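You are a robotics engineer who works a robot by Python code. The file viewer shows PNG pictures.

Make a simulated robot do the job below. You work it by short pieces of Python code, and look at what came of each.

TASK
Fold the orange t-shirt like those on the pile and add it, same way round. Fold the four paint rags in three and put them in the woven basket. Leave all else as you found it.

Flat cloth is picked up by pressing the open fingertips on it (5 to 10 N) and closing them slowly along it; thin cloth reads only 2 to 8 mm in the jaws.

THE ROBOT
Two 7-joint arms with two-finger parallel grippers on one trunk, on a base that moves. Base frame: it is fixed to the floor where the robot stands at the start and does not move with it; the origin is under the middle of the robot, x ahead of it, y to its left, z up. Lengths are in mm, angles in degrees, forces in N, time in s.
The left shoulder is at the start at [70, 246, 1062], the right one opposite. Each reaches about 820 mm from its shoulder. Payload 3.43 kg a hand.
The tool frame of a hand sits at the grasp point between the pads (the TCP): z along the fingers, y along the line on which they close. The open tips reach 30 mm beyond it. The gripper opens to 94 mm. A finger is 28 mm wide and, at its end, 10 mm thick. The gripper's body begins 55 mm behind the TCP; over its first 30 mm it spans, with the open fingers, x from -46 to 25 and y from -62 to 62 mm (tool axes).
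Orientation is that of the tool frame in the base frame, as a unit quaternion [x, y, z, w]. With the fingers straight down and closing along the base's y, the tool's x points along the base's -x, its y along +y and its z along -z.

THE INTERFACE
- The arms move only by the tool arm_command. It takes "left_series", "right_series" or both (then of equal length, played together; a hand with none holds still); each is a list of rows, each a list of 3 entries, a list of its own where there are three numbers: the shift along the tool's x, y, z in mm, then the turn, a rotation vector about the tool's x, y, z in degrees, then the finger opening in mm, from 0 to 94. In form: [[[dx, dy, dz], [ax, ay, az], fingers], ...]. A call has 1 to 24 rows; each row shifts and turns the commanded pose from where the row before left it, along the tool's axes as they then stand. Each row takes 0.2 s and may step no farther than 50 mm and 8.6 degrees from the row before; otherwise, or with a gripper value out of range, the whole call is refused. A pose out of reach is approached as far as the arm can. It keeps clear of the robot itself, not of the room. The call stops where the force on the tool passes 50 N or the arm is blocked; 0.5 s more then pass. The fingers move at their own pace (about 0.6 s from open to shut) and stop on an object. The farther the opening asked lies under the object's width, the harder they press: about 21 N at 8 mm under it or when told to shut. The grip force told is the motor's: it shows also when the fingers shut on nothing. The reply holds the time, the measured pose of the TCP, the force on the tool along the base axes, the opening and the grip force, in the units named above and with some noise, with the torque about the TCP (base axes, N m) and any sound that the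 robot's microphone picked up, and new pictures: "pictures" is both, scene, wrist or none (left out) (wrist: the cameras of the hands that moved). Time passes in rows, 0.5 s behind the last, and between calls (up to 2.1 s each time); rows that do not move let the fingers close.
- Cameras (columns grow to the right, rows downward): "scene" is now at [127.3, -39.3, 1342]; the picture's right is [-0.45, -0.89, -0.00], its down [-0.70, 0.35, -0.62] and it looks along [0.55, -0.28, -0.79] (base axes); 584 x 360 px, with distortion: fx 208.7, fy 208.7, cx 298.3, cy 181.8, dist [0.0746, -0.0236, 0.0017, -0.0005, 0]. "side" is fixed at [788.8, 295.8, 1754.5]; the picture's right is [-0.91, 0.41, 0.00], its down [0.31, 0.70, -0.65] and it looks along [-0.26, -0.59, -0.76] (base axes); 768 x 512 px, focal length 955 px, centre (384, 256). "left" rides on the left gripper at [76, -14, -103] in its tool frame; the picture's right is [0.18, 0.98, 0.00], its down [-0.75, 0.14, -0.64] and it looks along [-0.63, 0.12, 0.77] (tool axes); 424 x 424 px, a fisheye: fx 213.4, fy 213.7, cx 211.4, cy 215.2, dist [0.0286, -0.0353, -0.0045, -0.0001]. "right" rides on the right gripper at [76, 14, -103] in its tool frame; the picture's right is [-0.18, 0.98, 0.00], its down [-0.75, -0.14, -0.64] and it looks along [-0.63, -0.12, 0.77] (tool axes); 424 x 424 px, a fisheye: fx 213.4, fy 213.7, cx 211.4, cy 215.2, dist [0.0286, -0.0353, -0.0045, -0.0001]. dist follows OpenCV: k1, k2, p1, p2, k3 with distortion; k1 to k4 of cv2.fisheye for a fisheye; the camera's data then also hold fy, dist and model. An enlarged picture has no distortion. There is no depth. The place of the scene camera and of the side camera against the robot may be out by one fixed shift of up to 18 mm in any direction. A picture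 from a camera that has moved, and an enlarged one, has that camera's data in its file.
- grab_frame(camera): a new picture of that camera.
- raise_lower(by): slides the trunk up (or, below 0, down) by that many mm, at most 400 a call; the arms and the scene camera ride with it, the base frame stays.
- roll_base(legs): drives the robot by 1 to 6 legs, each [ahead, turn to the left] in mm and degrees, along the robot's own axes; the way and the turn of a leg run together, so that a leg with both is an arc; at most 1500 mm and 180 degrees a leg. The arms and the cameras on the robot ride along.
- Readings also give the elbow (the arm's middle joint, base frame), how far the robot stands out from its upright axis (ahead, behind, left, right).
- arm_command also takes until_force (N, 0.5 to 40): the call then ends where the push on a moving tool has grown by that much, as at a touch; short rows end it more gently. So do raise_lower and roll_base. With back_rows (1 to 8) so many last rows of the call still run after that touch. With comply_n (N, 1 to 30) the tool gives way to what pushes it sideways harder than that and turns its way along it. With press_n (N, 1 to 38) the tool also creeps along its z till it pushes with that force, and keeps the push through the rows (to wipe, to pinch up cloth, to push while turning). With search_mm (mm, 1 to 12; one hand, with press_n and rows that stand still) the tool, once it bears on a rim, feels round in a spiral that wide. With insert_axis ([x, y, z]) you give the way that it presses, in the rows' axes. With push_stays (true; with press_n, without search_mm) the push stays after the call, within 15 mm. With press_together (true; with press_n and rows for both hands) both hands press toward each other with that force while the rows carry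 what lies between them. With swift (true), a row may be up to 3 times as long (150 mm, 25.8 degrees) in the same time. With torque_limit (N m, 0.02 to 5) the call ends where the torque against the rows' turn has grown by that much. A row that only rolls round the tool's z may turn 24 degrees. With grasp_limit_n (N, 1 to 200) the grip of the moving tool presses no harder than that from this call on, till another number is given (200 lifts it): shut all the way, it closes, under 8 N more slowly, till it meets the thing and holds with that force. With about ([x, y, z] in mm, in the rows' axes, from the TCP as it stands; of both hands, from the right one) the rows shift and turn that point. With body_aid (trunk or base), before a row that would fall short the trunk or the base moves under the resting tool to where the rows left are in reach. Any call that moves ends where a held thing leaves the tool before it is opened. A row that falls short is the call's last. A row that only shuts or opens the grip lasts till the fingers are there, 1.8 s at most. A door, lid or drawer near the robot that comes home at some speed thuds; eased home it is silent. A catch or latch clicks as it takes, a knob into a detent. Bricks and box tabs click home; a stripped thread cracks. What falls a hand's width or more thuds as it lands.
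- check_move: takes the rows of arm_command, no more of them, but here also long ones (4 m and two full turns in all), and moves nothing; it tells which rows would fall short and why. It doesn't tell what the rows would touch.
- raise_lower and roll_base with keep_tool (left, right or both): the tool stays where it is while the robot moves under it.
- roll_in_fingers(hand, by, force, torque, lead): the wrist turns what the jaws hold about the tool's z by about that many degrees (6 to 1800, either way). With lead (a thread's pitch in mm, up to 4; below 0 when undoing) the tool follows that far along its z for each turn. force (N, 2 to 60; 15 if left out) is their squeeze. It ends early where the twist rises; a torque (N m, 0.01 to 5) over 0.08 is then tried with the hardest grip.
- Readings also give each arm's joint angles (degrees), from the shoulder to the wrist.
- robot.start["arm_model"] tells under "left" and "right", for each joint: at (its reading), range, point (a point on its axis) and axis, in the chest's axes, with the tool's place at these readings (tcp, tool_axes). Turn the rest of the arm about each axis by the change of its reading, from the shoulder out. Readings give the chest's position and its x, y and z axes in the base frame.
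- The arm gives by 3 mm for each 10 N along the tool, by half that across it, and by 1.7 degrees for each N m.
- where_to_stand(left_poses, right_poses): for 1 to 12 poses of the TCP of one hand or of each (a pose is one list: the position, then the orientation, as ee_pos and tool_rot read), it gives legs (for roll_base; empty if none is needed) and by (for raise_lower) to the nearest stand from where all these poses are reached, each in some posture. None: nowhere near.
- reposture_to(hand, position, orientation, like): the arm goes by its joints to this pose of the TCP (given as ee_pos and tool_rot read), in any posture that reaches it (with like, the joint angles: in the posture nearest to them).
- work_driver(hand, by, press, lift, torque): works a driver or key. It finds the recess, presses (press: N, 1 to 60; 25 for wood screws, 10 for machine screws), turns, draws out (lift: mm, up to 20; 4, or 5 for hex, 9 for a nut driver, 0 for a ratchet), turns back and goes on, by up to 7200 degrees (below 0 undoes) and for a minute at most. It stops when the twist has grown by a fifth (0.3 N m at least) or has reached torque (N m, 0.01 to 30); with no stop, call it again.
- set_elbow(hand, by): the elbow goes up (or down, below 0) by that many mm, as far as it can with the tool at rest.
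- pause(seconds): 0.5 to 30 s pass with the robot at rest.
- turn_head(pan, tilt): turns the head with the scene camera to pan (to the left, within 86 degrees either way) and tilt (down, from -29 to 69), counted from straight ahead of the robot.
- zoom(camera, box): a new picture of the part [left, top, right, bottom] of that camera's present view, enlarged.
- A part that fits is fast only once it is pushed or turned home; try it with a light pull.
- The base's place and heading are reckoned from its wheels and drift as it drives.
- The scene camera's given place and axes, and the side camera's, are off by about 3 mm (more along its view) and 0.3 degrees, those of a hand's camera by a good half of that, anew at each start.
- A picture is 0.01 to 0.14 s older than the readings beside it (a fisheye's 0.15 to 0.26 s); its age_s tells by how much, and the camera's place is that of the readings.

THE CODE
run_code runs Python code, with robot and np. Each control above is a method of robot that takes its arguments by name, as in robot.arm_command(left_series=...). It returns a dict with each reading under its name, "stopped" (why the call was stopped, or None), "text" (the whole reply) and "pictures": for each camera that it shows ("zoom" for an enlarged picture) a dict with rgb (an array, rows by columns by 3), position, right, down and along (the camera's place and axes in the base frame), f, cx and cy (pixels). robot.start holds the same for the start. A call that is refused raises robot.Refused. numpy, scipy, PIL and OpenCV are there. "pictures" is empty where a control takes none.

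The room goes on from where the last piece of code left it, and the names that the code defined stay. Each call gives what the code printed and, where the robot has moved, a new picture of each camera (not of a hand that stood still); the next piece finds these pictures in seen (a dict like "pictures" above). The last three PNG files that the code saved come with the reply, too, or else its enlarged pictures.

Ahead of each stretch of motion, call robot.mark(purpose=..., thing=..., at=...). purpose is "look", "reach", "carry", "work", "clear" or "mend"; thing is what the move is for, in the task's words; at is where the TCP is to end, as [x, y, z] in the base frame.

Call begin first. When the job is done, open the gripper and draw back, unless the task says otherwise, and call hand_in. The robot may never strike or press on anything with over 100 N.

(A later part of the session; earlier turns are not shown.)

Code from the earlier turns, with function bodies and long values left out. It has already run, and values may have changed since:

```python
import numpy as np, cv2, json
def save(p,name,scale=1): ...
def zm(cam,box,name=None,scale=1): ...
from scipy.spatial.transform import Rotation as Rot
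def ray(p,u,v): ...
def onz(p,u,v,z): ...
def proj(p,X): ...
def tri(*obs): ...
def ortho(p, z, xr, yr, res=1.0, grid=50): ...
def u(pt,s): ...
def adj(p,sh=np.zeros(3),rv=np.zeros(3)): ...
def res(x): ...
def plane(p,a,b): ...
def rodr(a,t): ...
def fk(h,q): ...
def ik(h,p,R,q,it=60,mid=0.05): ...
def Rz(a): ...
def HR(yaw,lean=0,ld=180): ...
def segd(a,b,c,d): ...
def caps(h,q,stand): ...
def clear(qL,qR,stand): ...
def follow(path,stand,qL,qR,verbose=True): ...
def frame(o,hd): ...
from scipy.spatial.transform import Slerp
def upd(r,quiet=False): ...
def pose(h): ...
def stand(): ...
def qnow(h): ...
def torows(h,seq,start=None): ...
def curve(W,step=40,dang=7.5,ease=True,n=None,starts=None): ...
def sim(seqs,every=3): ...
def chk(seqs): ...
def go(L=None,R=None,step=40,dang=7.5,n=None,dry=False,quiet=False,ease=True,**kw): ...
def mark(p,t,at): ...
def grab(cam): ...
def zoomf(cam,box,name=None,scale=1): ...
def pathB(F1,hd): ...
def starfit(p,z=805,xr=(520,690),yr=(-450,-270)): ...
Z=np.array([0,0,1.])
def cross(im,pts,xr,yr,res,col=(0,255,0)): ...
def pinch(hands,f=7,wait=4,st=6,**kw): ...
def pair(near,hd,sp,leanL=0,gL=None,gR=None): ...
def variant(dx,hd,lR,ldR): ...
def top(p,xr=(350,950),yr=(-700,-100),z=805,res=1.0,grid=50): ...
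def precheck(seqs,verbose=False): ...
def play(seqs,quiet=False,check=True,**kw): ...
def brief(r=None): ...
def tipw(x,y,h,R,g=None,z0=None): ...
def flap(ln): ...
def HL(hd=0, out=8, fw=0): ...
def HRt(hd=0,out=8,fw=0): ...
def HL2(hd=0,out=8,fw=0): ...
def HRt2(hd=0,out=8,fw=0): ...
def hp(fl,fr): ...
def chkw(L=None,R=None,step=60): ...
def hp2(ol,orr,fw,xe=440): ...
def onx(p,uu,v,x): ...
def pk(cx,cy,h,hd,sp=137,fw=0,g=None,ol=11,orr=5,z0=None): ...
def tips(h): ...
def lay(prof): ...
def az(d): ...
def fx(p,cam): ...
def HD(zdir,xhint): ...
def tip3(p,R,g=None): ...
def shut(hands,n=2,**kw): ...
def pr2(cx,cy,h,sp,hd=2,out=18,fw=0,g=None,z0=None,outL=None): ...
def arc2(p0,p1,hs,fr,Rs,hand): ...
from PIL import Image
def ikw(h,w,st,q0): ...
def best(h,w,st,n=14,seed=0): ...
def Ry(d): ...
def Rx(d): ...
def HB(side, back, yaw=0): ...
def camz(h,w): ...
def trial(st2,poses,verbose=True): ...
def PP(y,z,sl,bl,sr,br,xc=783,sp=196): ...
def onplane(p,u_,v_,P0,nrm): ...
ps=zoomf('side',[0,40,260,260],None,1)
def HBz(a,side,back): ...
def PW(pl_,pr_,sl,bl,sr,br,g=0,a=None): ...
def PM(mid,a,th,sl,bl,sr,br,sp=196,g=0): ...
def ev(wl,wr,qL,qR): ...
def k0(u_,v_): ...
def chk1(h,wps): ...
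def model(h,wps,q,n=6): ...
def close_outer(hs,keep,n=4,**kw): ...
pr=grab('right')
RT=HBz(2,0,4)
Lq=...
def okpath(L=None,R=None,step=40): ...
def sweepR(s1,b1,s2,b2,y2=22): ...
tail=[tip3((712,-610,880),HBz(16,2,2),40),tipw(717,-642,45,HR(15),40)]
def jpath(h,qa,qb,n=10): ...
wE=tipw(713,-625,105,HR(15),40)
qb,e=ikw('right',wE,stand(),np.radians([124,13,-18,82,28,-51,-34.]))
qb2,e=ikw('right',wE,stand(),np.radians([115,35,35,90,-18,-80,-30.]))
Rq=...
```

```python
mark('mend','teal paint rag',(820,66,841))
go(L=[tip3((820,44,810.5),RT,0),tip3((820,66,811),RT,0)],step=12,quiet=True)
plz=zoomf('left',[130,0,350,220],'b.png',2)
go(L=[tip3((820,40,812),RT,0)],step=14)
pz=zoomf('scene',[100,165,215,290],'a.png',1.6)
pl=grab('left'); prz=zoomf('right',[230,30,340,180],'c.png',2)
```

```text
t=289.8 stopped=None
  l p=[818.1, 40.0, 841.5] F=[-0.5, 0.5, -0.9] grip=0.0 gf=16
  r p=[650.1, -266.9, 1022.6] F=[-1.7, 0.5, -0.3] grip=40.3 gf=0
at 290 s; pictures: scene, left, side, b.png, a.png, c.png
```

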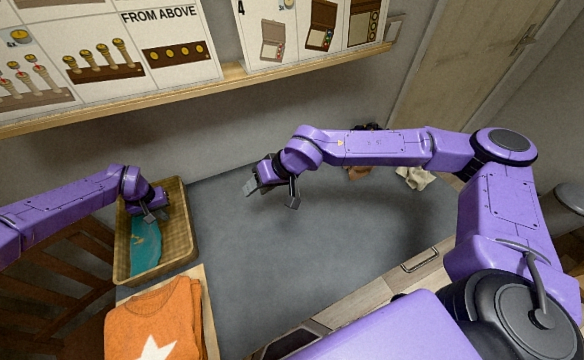

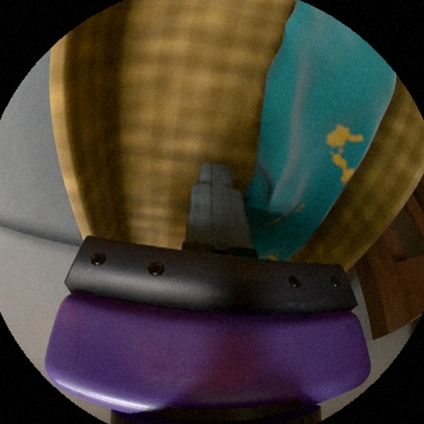

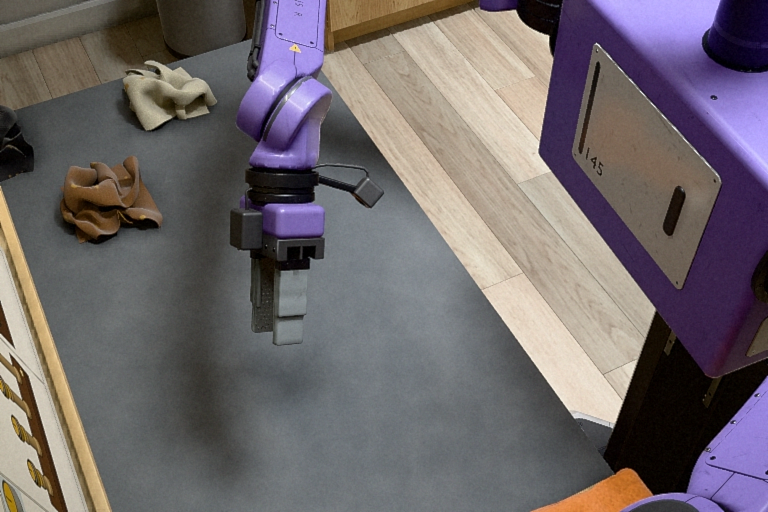

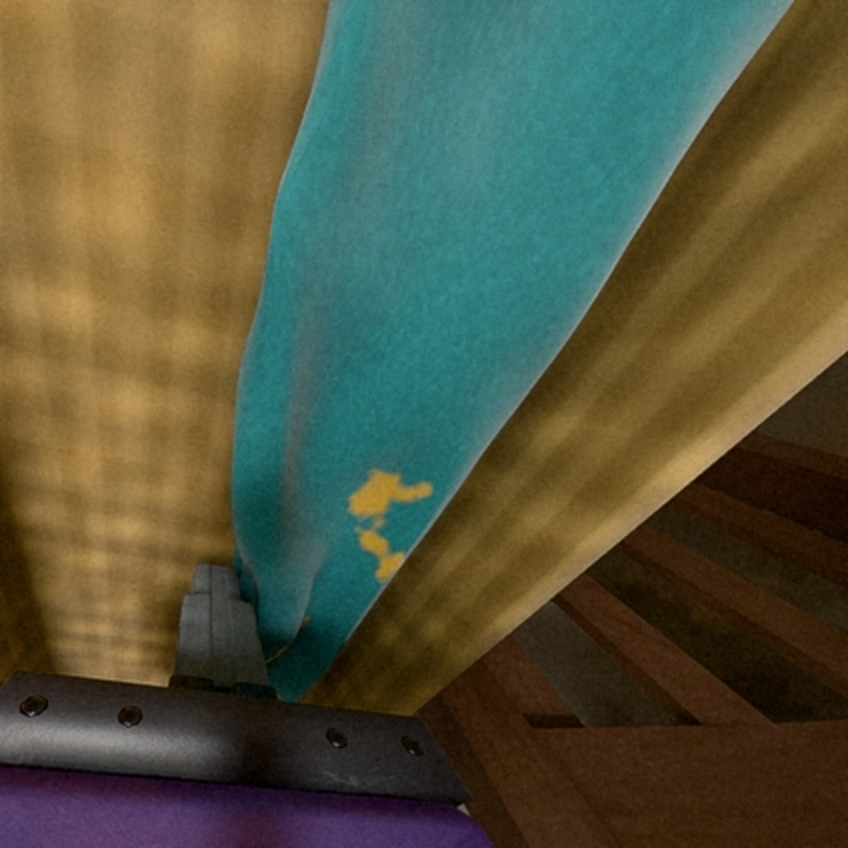

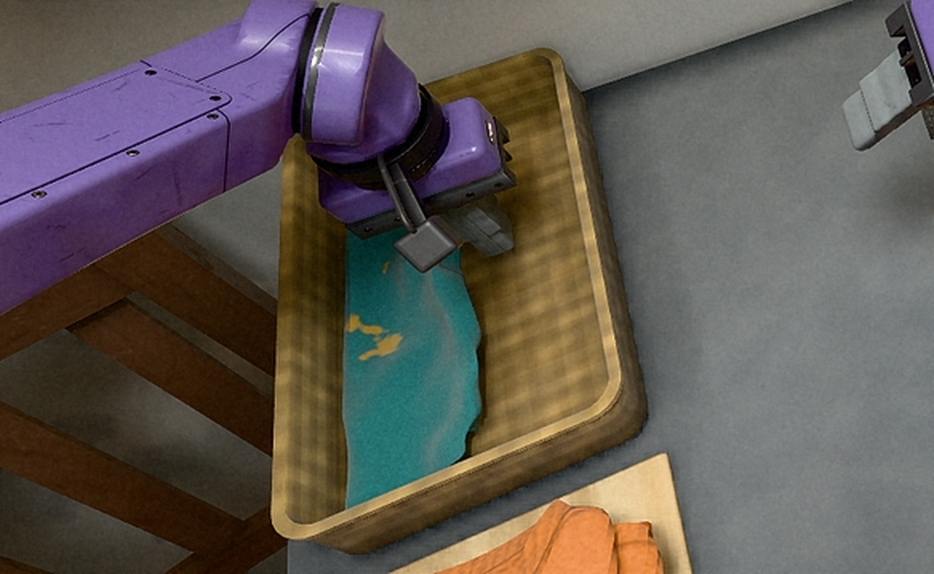

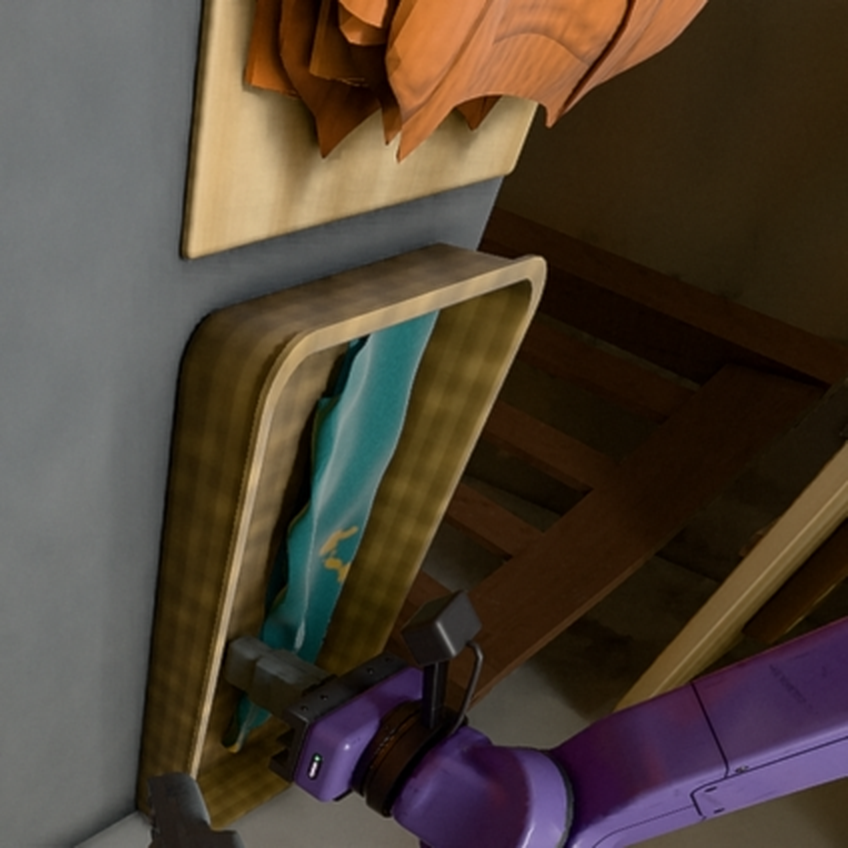

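```python
prz=zoomf('right',[250,100,300,170],'c.png',2)
plz=zoomf('left',[210,110,350,270],'b.png',2)
Image.fromarray(np.hstack([top(pl,(620,960),(-50,180),814,0.5,25),top(pz,(620,960),(-50,180),814,0.5,25)])).save('a.png')
```

```text
at 290 s; pictures: c.png, b.png, a.png
```

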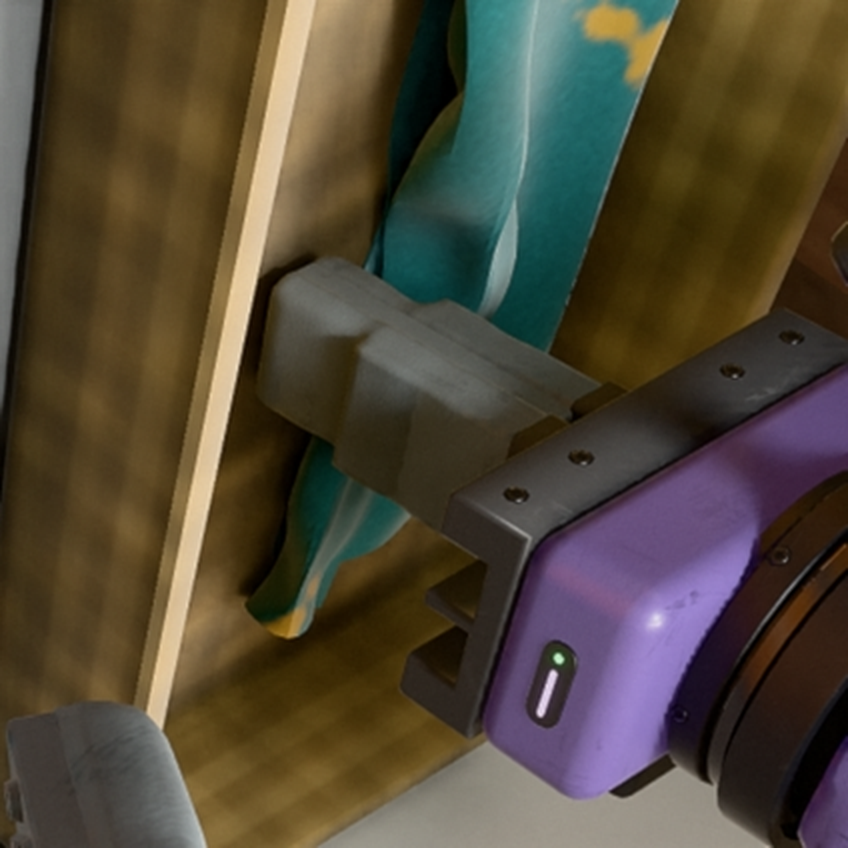

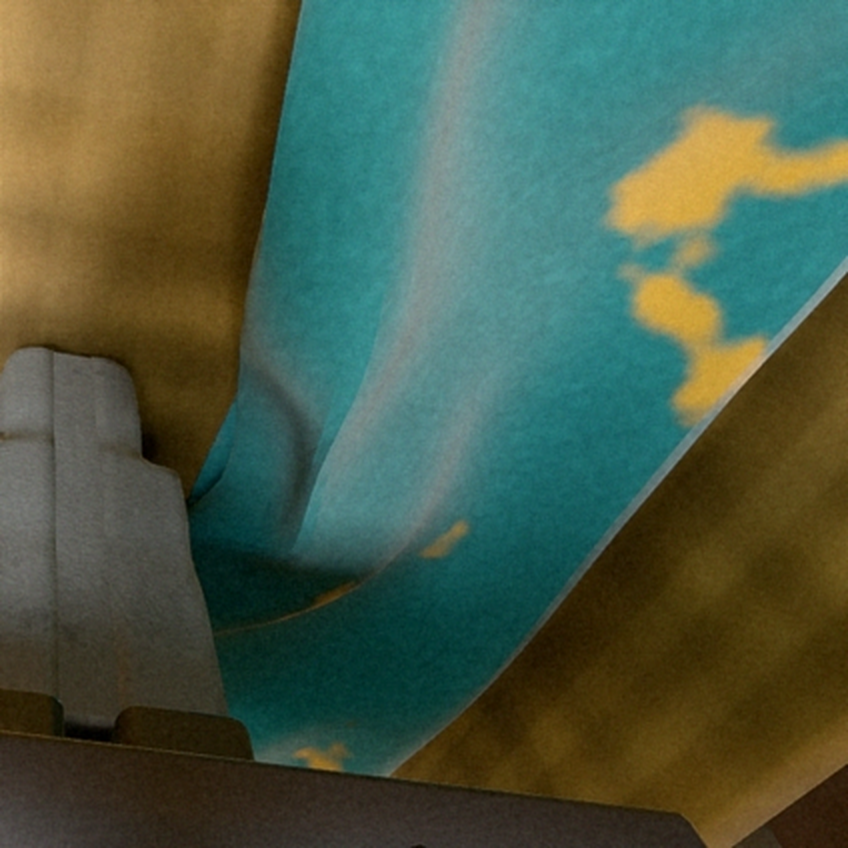

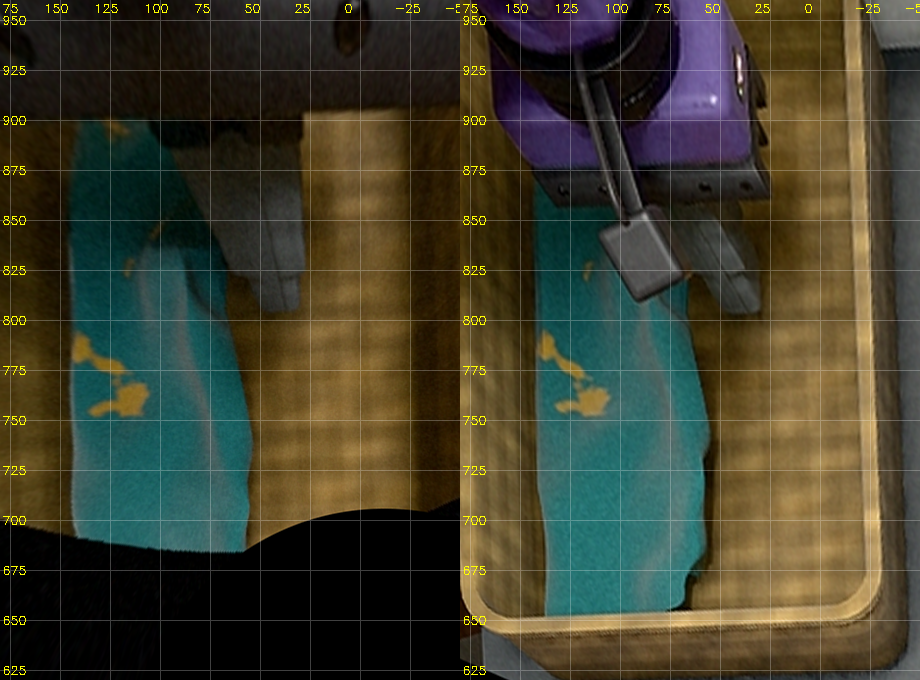

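```python
RT2=HBz(2,0,9)
mark('mend','teal paint rag',(885,54,841))
go(L=[tip3((848,26,813),RT2,0),tip3((885,27,812.5),RT2,0),tip3((885,55,812.5),RT2,0),tip3((884,46,822),RT2,0),tip3((868,70,848),RT2,0),tip3((836,104,838),RT,0),tip3((830,98,820),RT,0),tip3((828,72,816),RT,0),tip3((824,58,840),HBz(2,2,8),0),tip3((800,20,905),HBz(4,4,16),0)],step=16)
pl=grab('left'); pz=zoomf('scene',[100,165,215,290],'b.png',1.6)
prz=zoomf('right',[240,45,330,165],'c.png',2)
Image.fromarray(np.hstack([top(pl,(620,960),(-50,180),814,0.5,25),top(pz,(620,960),(-50,180),814,0.5,25)])).save('a.png')
```

```text
Traceback (most recent call last):
  File "code140", line 3, in <module>
    go(L=[tip3((848,26,813),RT2,0),tip3((885,27,812.5),RT2,0),tip3((885,55,812.5),RT2,0),tip3((884,46,822),RT2,0),tip3((868,70,848),RT2,0),tip3((836,104,838),RT,0),tip3((830,98,820),RT,0),tip3((828,72,816),RT,0),tip3((824,58,840),HBz(2,2,8),0),tip3((800,20,905),HBz(4,4,16),0)],step=16)
    ~~^^^^^^^^^^^^^^^^^^^^^^^^^^^^^^^^^^^^^^^^^^^^^^^^^^^^^^^^^^^^^^^^^^^^^^^^^^^^^^^^^^^^^^^^^^^^^^^^^^^^^^^^^^^^^^^^^^^^^^^^^^^^^^^^^^^^^^^^^^^^^^^^^^^^^^^^^^^^^^^^^^^^^^^^^^^^^^^^^^^^^^^^^^^^^^^^^^^^^^^^^^^^^^^^^^^^^^^^^^^^^^^^^^^^^^^^^^^^^^^^^^^^^^^^^^^^^^^^^^^^^^^^^^^^^^^^^^^^^^^^
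  File "code13", line 81, in go
    return play(s,quiet,**kw)
  File "code27", line 8, in play
    if check: precheck(seqs)
              ~~~~~~~~^^^^^^
  File "code27", line 6, in precheck
    if not t.startswith('every row is in reach'): raise RuntimeError('NOT RUN: '+t)
                                                  ^^^^^^^^^^^^^^^^^^^^^^^^^^^^^^^^^
RuntimeError: NOT RUN: left hand would fall short: row 5, 6 (row 5: joint 7 at its end (1 is at the shoulder); short by 8.0 mm and 0.0 degrees; another posture of the arm reaches the last pose; with body_aid the robot looks for a place from which the rows are in reach)
at 290 s; pictures: scene, side
```

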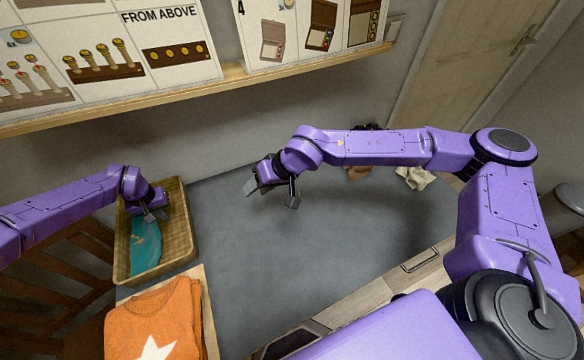

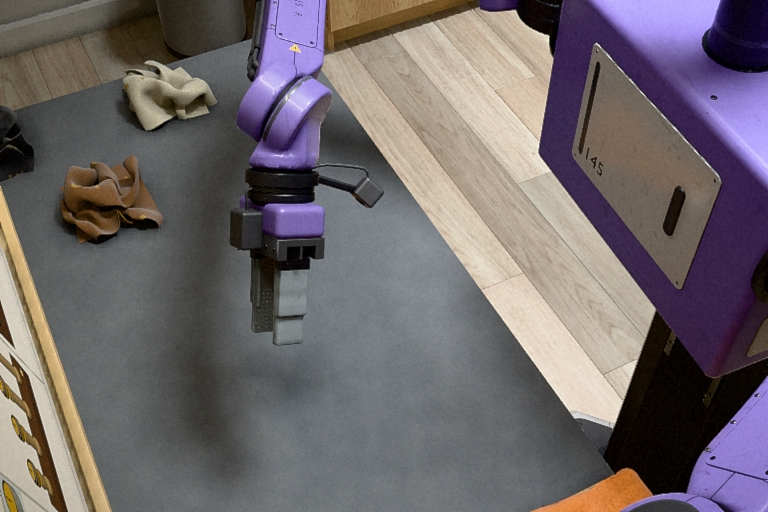

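```python
RT2=HBz(8,0,13); RT=HBz(7,0,6)
Lq=[tip3((848,26,813),HBz(6,0,9),0),tip3((885,26,813),RT2,0),tip3((885,55,813),RT2,0),tip3((884,46,822),RT2,0),tip3((868,70,848),HBz(8,0,11),0),tip3((836,104,838),RT,0),tip3((830,98,820),RT,0),tip3((828,72,816),RT,0),tip3((824,58,840),HBz(8,2,8),0),tip3((800,20,905),HBz(12,4,16),0)]
mark('mend','teal paint rag',(885,54,841))
go(L=Lq,step=16)
pl=grab('left'); pz=zoomf('scene',[100,165,215,290],'b.png',1.6)
prz=zoomf('right',[240,45,330,165],'c.png',2)
Image.fromarray(np.hstack([top(pl,(620,960),(-50,180),814,0.5,25),top(pz,(620,960),(-50,180),814,0.5,25)])).save('a.png')
```

```text
t=295.3 stopped=None
  l p=[792.7, 16.7, 933.8] F=[-0.2, 0.4, -1.1] grip=0.0 gf=16
  r p=[649.7, -266.7, 1022.3] F=[-1.2, 0.0, -0.7] grip=40.3 gf=0
at 295 s; pictures: scene, left, side, b.png, c.png, a.png
```

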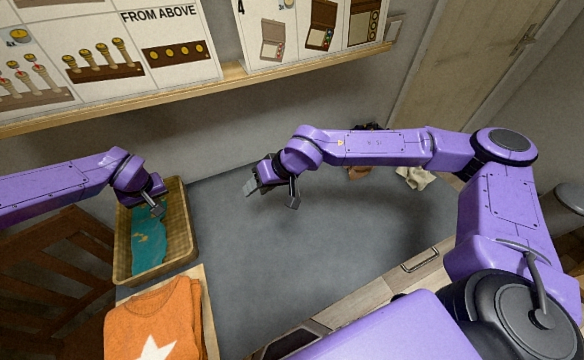

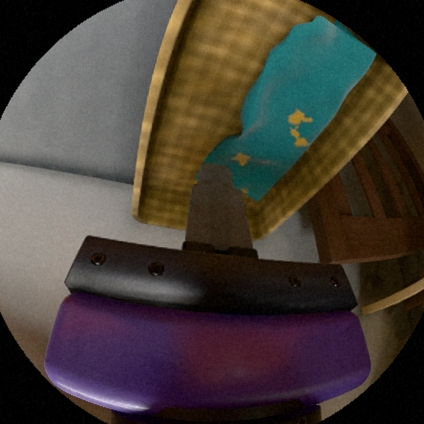

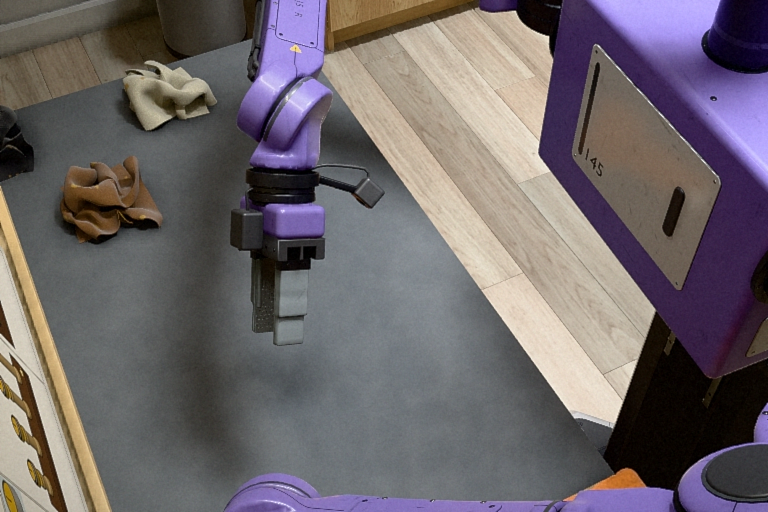

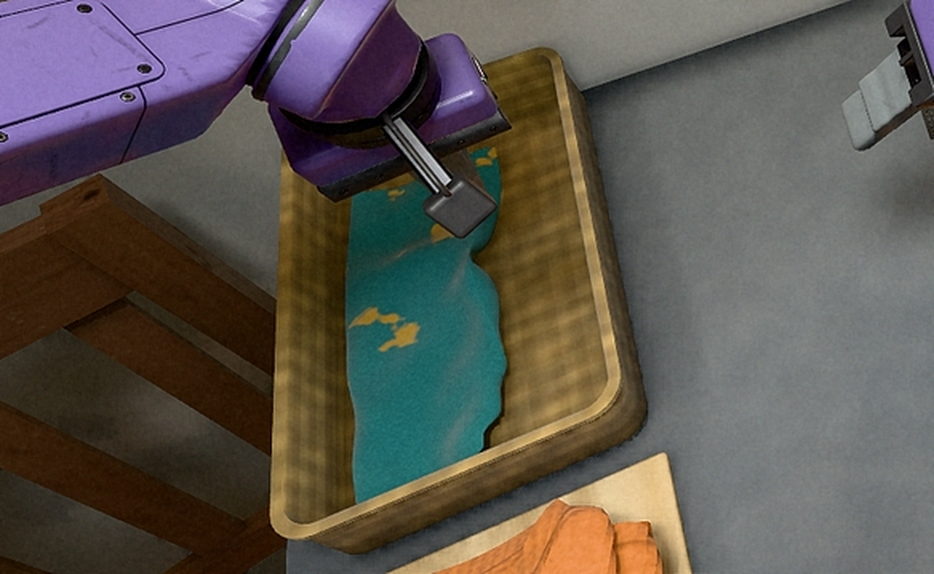

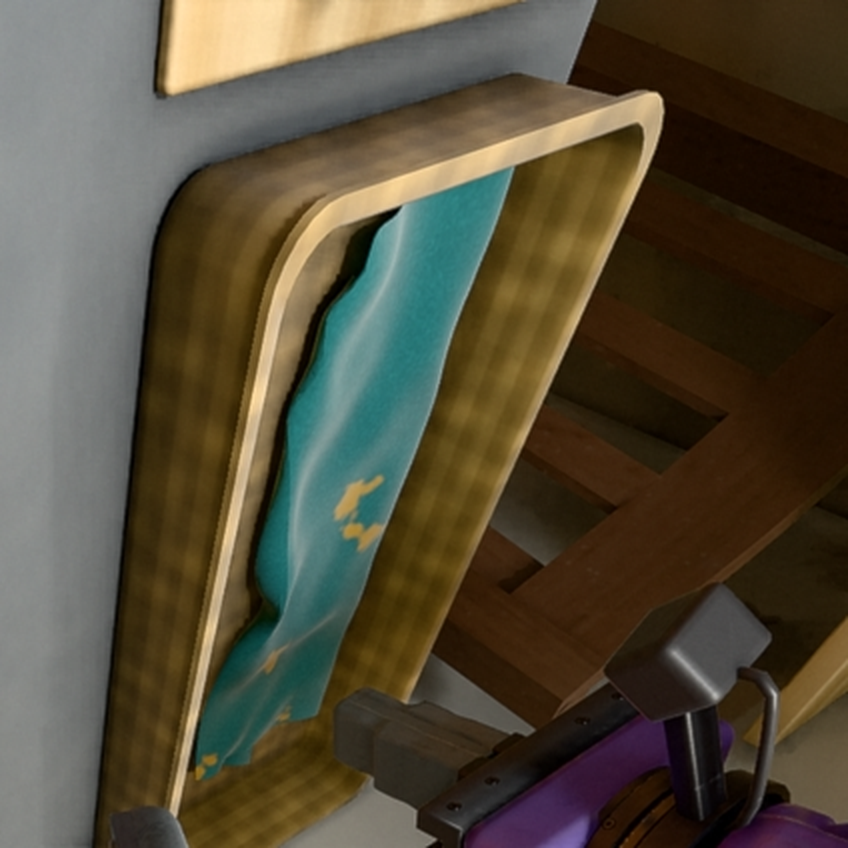

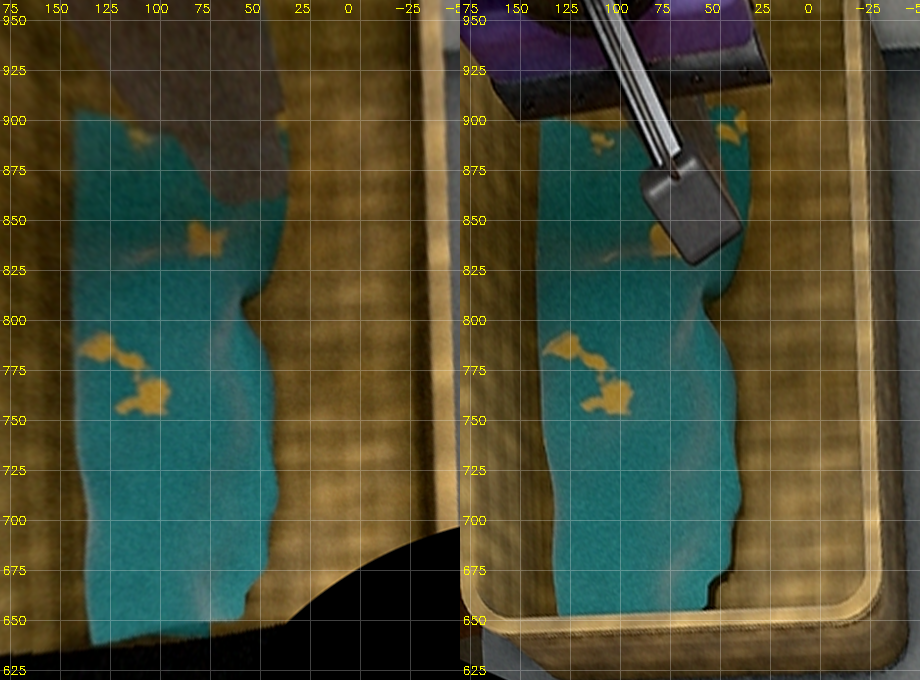

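```python
RT2=HBz(8,0,13)
mark('mend','teal paint rag',(888,44,840))
go(L=[tip3((860,38,860),HBz(9,2,14),26),tip3((888,44,828),RT2,30),tip3((888,44,810.5),RT2,30)],step=20,quiet=True)
close_outer(['left'],(0,-1,0),frac=0.6)
go(L=[tip3((884,42,838),HBz(8,0,14),0)],n=3)
plz=zoomf('left',[130,20,330,220],'b.png',2)
prz=zoomf('right',[240,45,330,185],'c.png',2)
print(np.degrees(qnow('right')).round(),np.degrees(qnow('left')).round())
```

```text
t=298.6 stopped=None
  l p=[882.5, 35.5, 839.6] F=[-0.5, 0.8, -0.6] grip=0.0 gf=15
  r p=[649.7, -266.8, 1022.3] F=[-1.0, -0.1, -0.6] grip=40.3 gf=0
t=299.8 stopped=None
  l p=[876.3, 40.3, 867.0] F=[0.0, 0.2, -1.7] grip=0.0 gf=15
  r p=[649.5, -266.7, 1022.3] F=[-1.4, 0.0, -0.5] grip=40.3 gf=0
[  88.   56.   90.  124.   69.   59. -133.] [  95.   23.   52.   53.   92.   63. -160.]
at 300 s; pictures: scene, left, side, b.png, c.png
```

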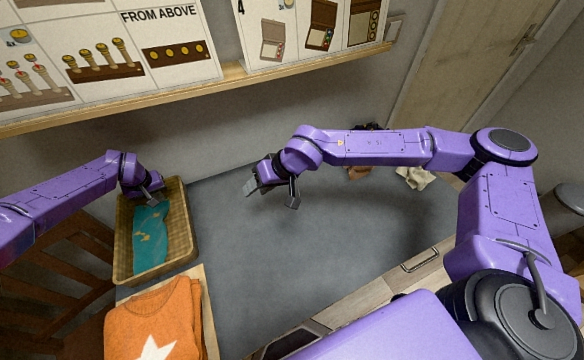

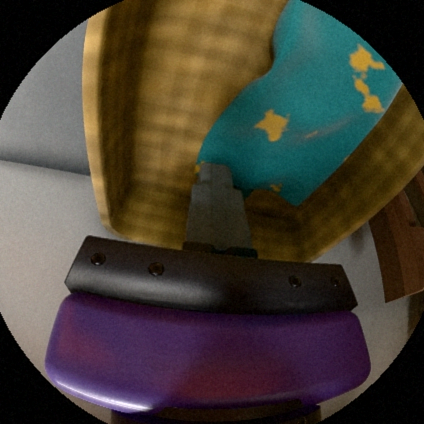

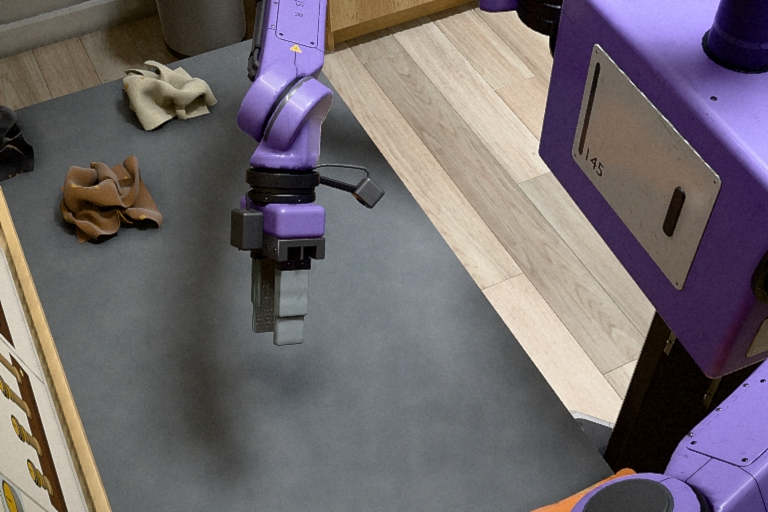

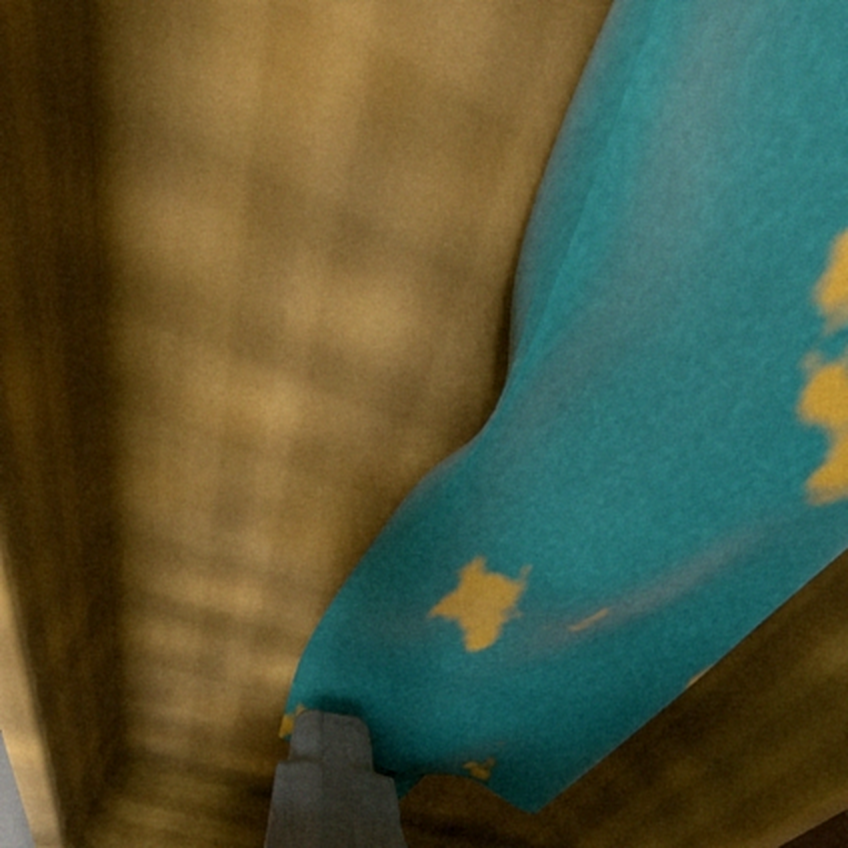

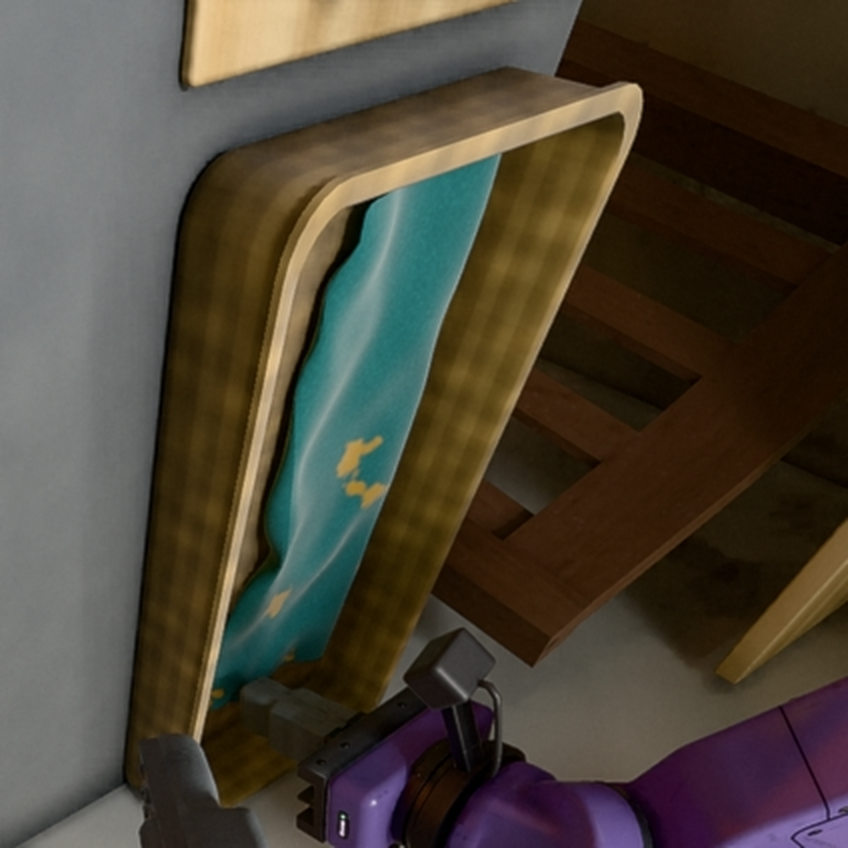

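```python
pz=zoomf('scene',[100,165,215,290],None,1.6)
Image.fromarray(top(pz,(620,960),(-50,180),814,0.5,25)).save('a.png')
RT=HBz(6,0,0)
mark('mend','teal paint rag',(682,54,836))
go(L=[tip3((780,46,862),HBz(7,0,7),24),tip3((690,53,850),RT,38),tip3((683,54,824),RT,38)],step=30)
plz=zoomf('left',[130,20,330,220],'b.png',2)
pl=grab('left')
Image.fromarray(np.hstack([top(pz,(620,800),(-20,160),812,0.3,25),top(pl,(620,800),(-20,160),812,0.3,25)])).save('a.png')
```

```text
t=302.1 stopped=None
  l p=[683.5, 54.1, 853.4] F=[-0.4, -0.5, -0.2] grip=36.9 gf=0
  r p=[649.6, -266.7, 1022.3] F=[-1.6, -0.2, -0.4] grip=40.3 gf=0
at 302 s; pictures: scene, left, side, b.png, a.png
```

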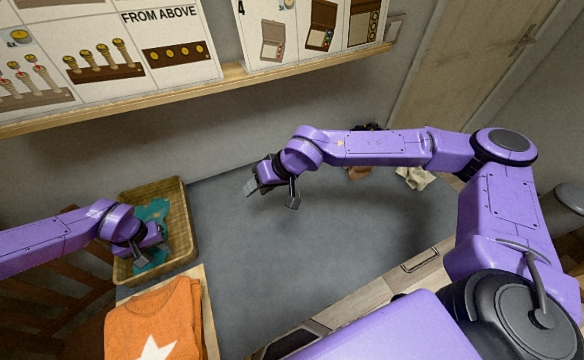

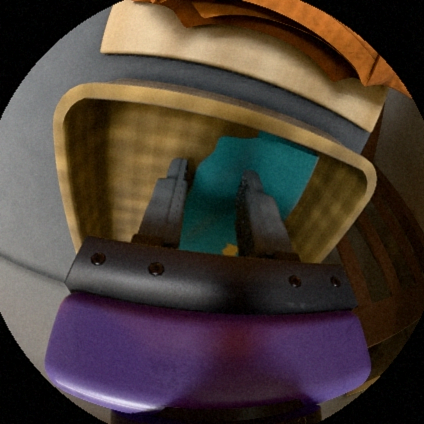

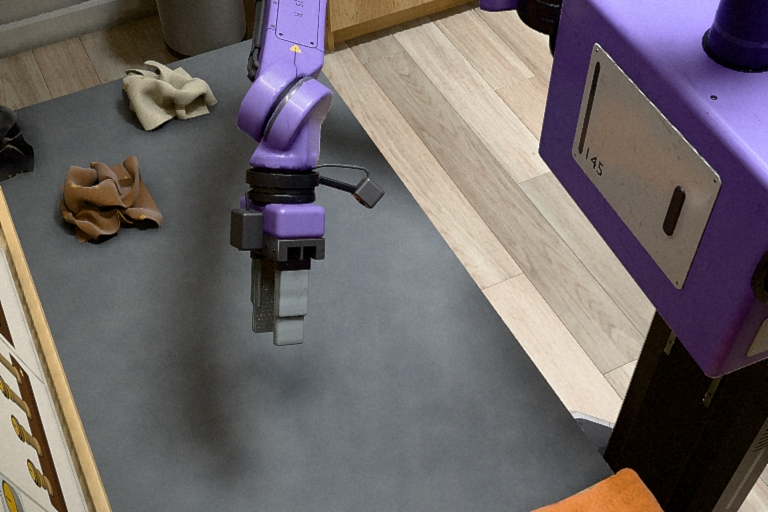

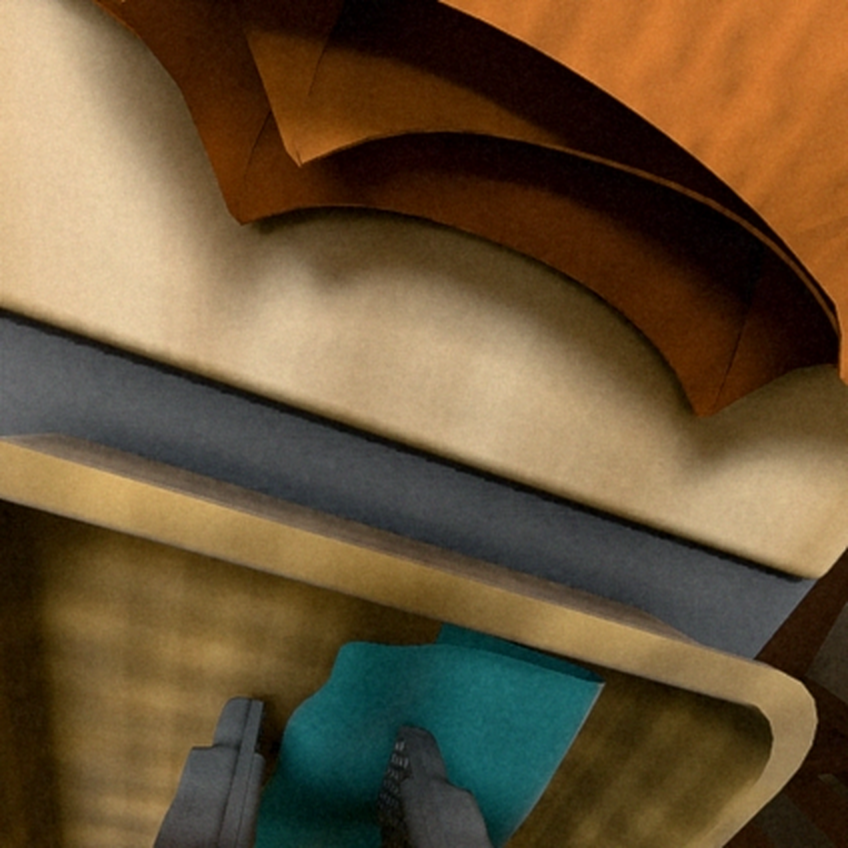

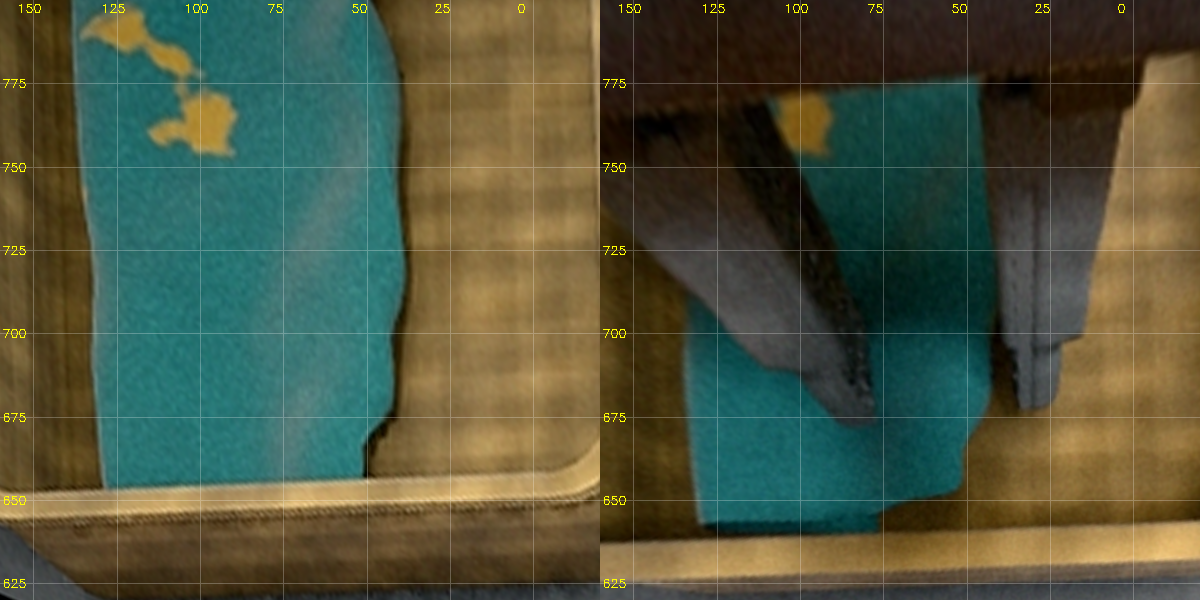

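```python
go(L=[tip3((683,55,813),RT,38)],n=2,quiet=True)
pinch(['left'],6,3,st=7)
print('floor',tips('left').round(1))
go(L=[tip3((692,52,850),HBz(8,0,0),0)],n=3)
plz=zoomf('left',[130,70,330,270],'b.png',2)
```

```text
t=306.1 stopped=None
  l p=[683.3, 54.8, 837.2] F=[-1.6, 0.7, 6.6] grip=7.1 gf=15
  r p=[648.7, -266.9, 1022.7] F=[-1.7, 0.1, -0.2] grip=40.3 gf=0
floor [683.4  54.6 807.2]
t=307.5 stopped=None
  l p=[691.4, 52.2, 877.3] F=[-0.6, -0.4, -0.6] grip=2.8 gf=21
  r p=[649.5, -266.7, 1022.5] F=[-1.3, -0.7, -0.4] grip=40.3 gf=0
at 308 s; pictures: scene, left, side, b.png
```

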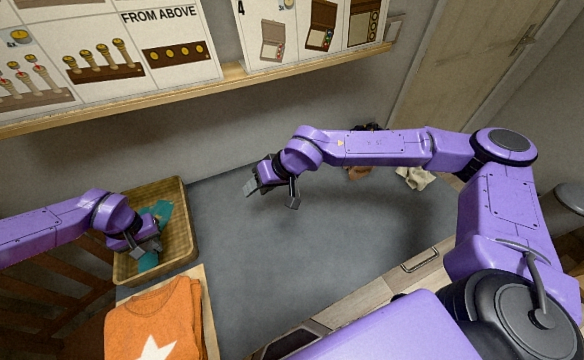

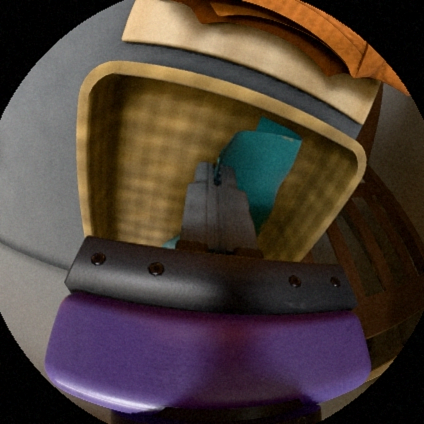

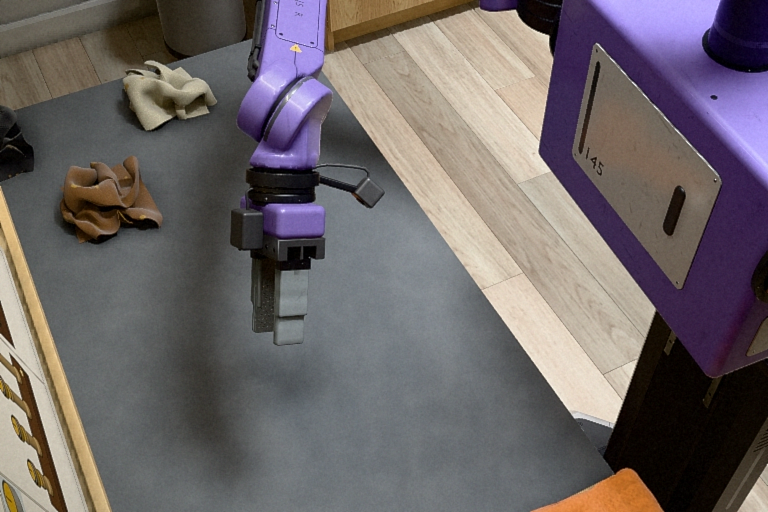

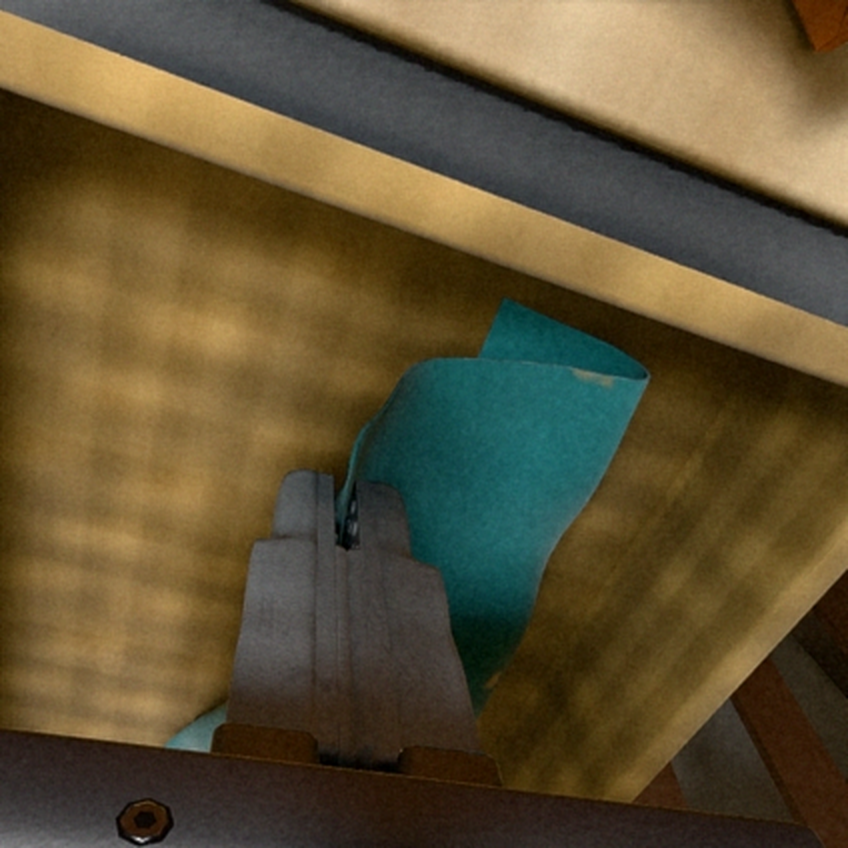

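```python
GRR=HD((0.36,0.91,-0.2),-Z); GRL=HD((0.33,-0.92,-0.2),Z)
YC=-265
seq=[tip3((570,-340,985),GRR),tip3((615,-200,960),GRR),tip3((618,-340,1175),HR(90,45,-90)),pr2(745,YC,262,222)[1],pr2(640,YC,155,222)[1],pr2(510,YC,14,222)[1],pr2(625,YC,13,222,fw=32)[1],pr2(560,YC,0,196,out=2)[1]]
chk1('right',seq)
qe=model('right',seq,qnow('right'))
for q0 in ([110,40,60,110,-30,-30,0],[100,50,70,120,0,-20,-40],[120,30,40,115,-20,-15,20]):
    qb,e=ikw('right',seq[0],stand(),np.radians(q0)); print(np.degrees(qb).round(),round(e,1))
```

```text
every row is in reach
   [ 559. -367.  991.] 0 [ 153   67  -11  133   55  -41 -145]
   [ 604. -227.  966.] 0 [  65   62   84  126   36   -5 -151]
   [ 618. -361. 1196.] 0 [163  50  28 110  11 -74 -51]
   [ 749. -385. 1093.] 0 [130  33  45  81 -12 -84 -44]
   [ 644. -385.  986.] 0 [129  50  43 112 -39 -65 -35]
   [ 514. -385.  845.] 0 [115  61  32 132 -83 -46 -20]
   [ 644. -385.  839.] 0 [ 95  31  48  76 -13 -88 -41]
   [ 563. -364.  832.] 0 [118  29  30 121 -76 -44  -5]
[  68.   93.   81.  133.    7.  -31. -110.] 0.1
[  79.   93.   71.  133.    5.  -31. -109.] 0.1
[  74.   93.   75.  133.    6.  -31. -109.] 0.1
at 308 s; pictures: scene, side
```

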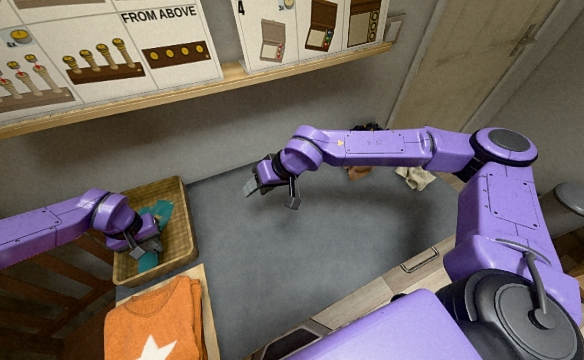

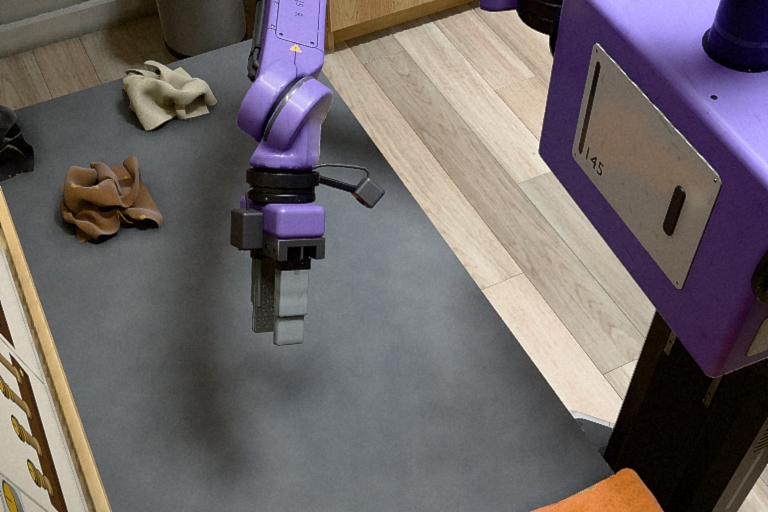

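```python
Lq=[tip3((700,45,960),HR(20,8,90),0),tip3((688,10,1100),HR(50,25,90),0),tip3((648,-100,1170),HR(80,48,90),0),tip3((628,-165,1178),HR(90,60,90),0)]
p0_,r0_=pose('right')
def mixR(a,b,f_): return Slerp([0,1],Rot.from_matrix([a,b]))(f_).as_matrix()
Rq=[tip3((645,-285,995),mixR(r0_,GRR,.3),38),tip3((622,-315,990),mixR(r0_,GRR,.65),36),tip3((604,-330,986),mixR(r0_,GRR,.92),34),tip3((600,-332,985),GRR,34)]
s=go(L=Lq,R=Rq,dry=True)
mark('mend','teal paint rag',Lq[-1][0])
go(L=Lq,R=Rq)
def look3(c,half=110):
    global pz,ps,pr,pl
    uv=proj(grab('scene'),np.array([c],float))[0]; pz=zoomf('scene',[uv[0]-70,uv[1]-60,uv[0]+70,uv[1]+60],'a.png',1.7)
    uv=proj(grab('side'),np.array([c],float))[0]; uv[1]=min(uv[1],512-half); ps=zoomf('side',[uv[0]-half*1.4,uv[1]-half,uv[0]+half*1.4,uv[1]+half],'b.png',1.3)
look3((628,-170,1020),130)
pr=grab('right'); save(pr,'c.png',2)
```

```text
rows 17 model: err 0 7 {'arms': 230, 'shelf': 68, 'wall': 177, 'table': 174, 'body': 191} [104  60  93 115 123  59 -58] [ 126   83   24  128   20  -31 -119]
check: right hand would fall short: row 8 (row 8: joint 7 at its end (1 is at the shoulder); short by 7.0 mm and 6.0 degrees; another posture of the arm reaches the last pose; with body_aid the robot looks for a place from which the rows are in reach)
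Traceback (most recent call last):
  File "code146", line 7, in <module>
    go(L=Lq,R=Rq)
    ~~^^^^^^^^^^^
  File "code13", line 81, in go
    return play(s,quiet,**kw)
  File "code27", line 8, in play
    if check: precheck(seqs)
              ~~~~~~~~^^^^^^
  File "code27", line 6, in precheck
    if not t.startswith('every row is in reach'): raise RuntimeError('NOT RUN: '+t)
                                                  ^^^^^^^^^^^^^^^^^^^^^^^^^^^^^^^^^
RuntimeError: NOT RUN: right hand would fall short: row 8 (row 8: joint 7 at its end (1 is at the shoulder); short by 7.0 mm and 6.0 degrees; another posture of the arm reaches the last pose; with body_aid the robot looks for a place from which the rows are in reach)
at 308 s; pictures: scene, side
```

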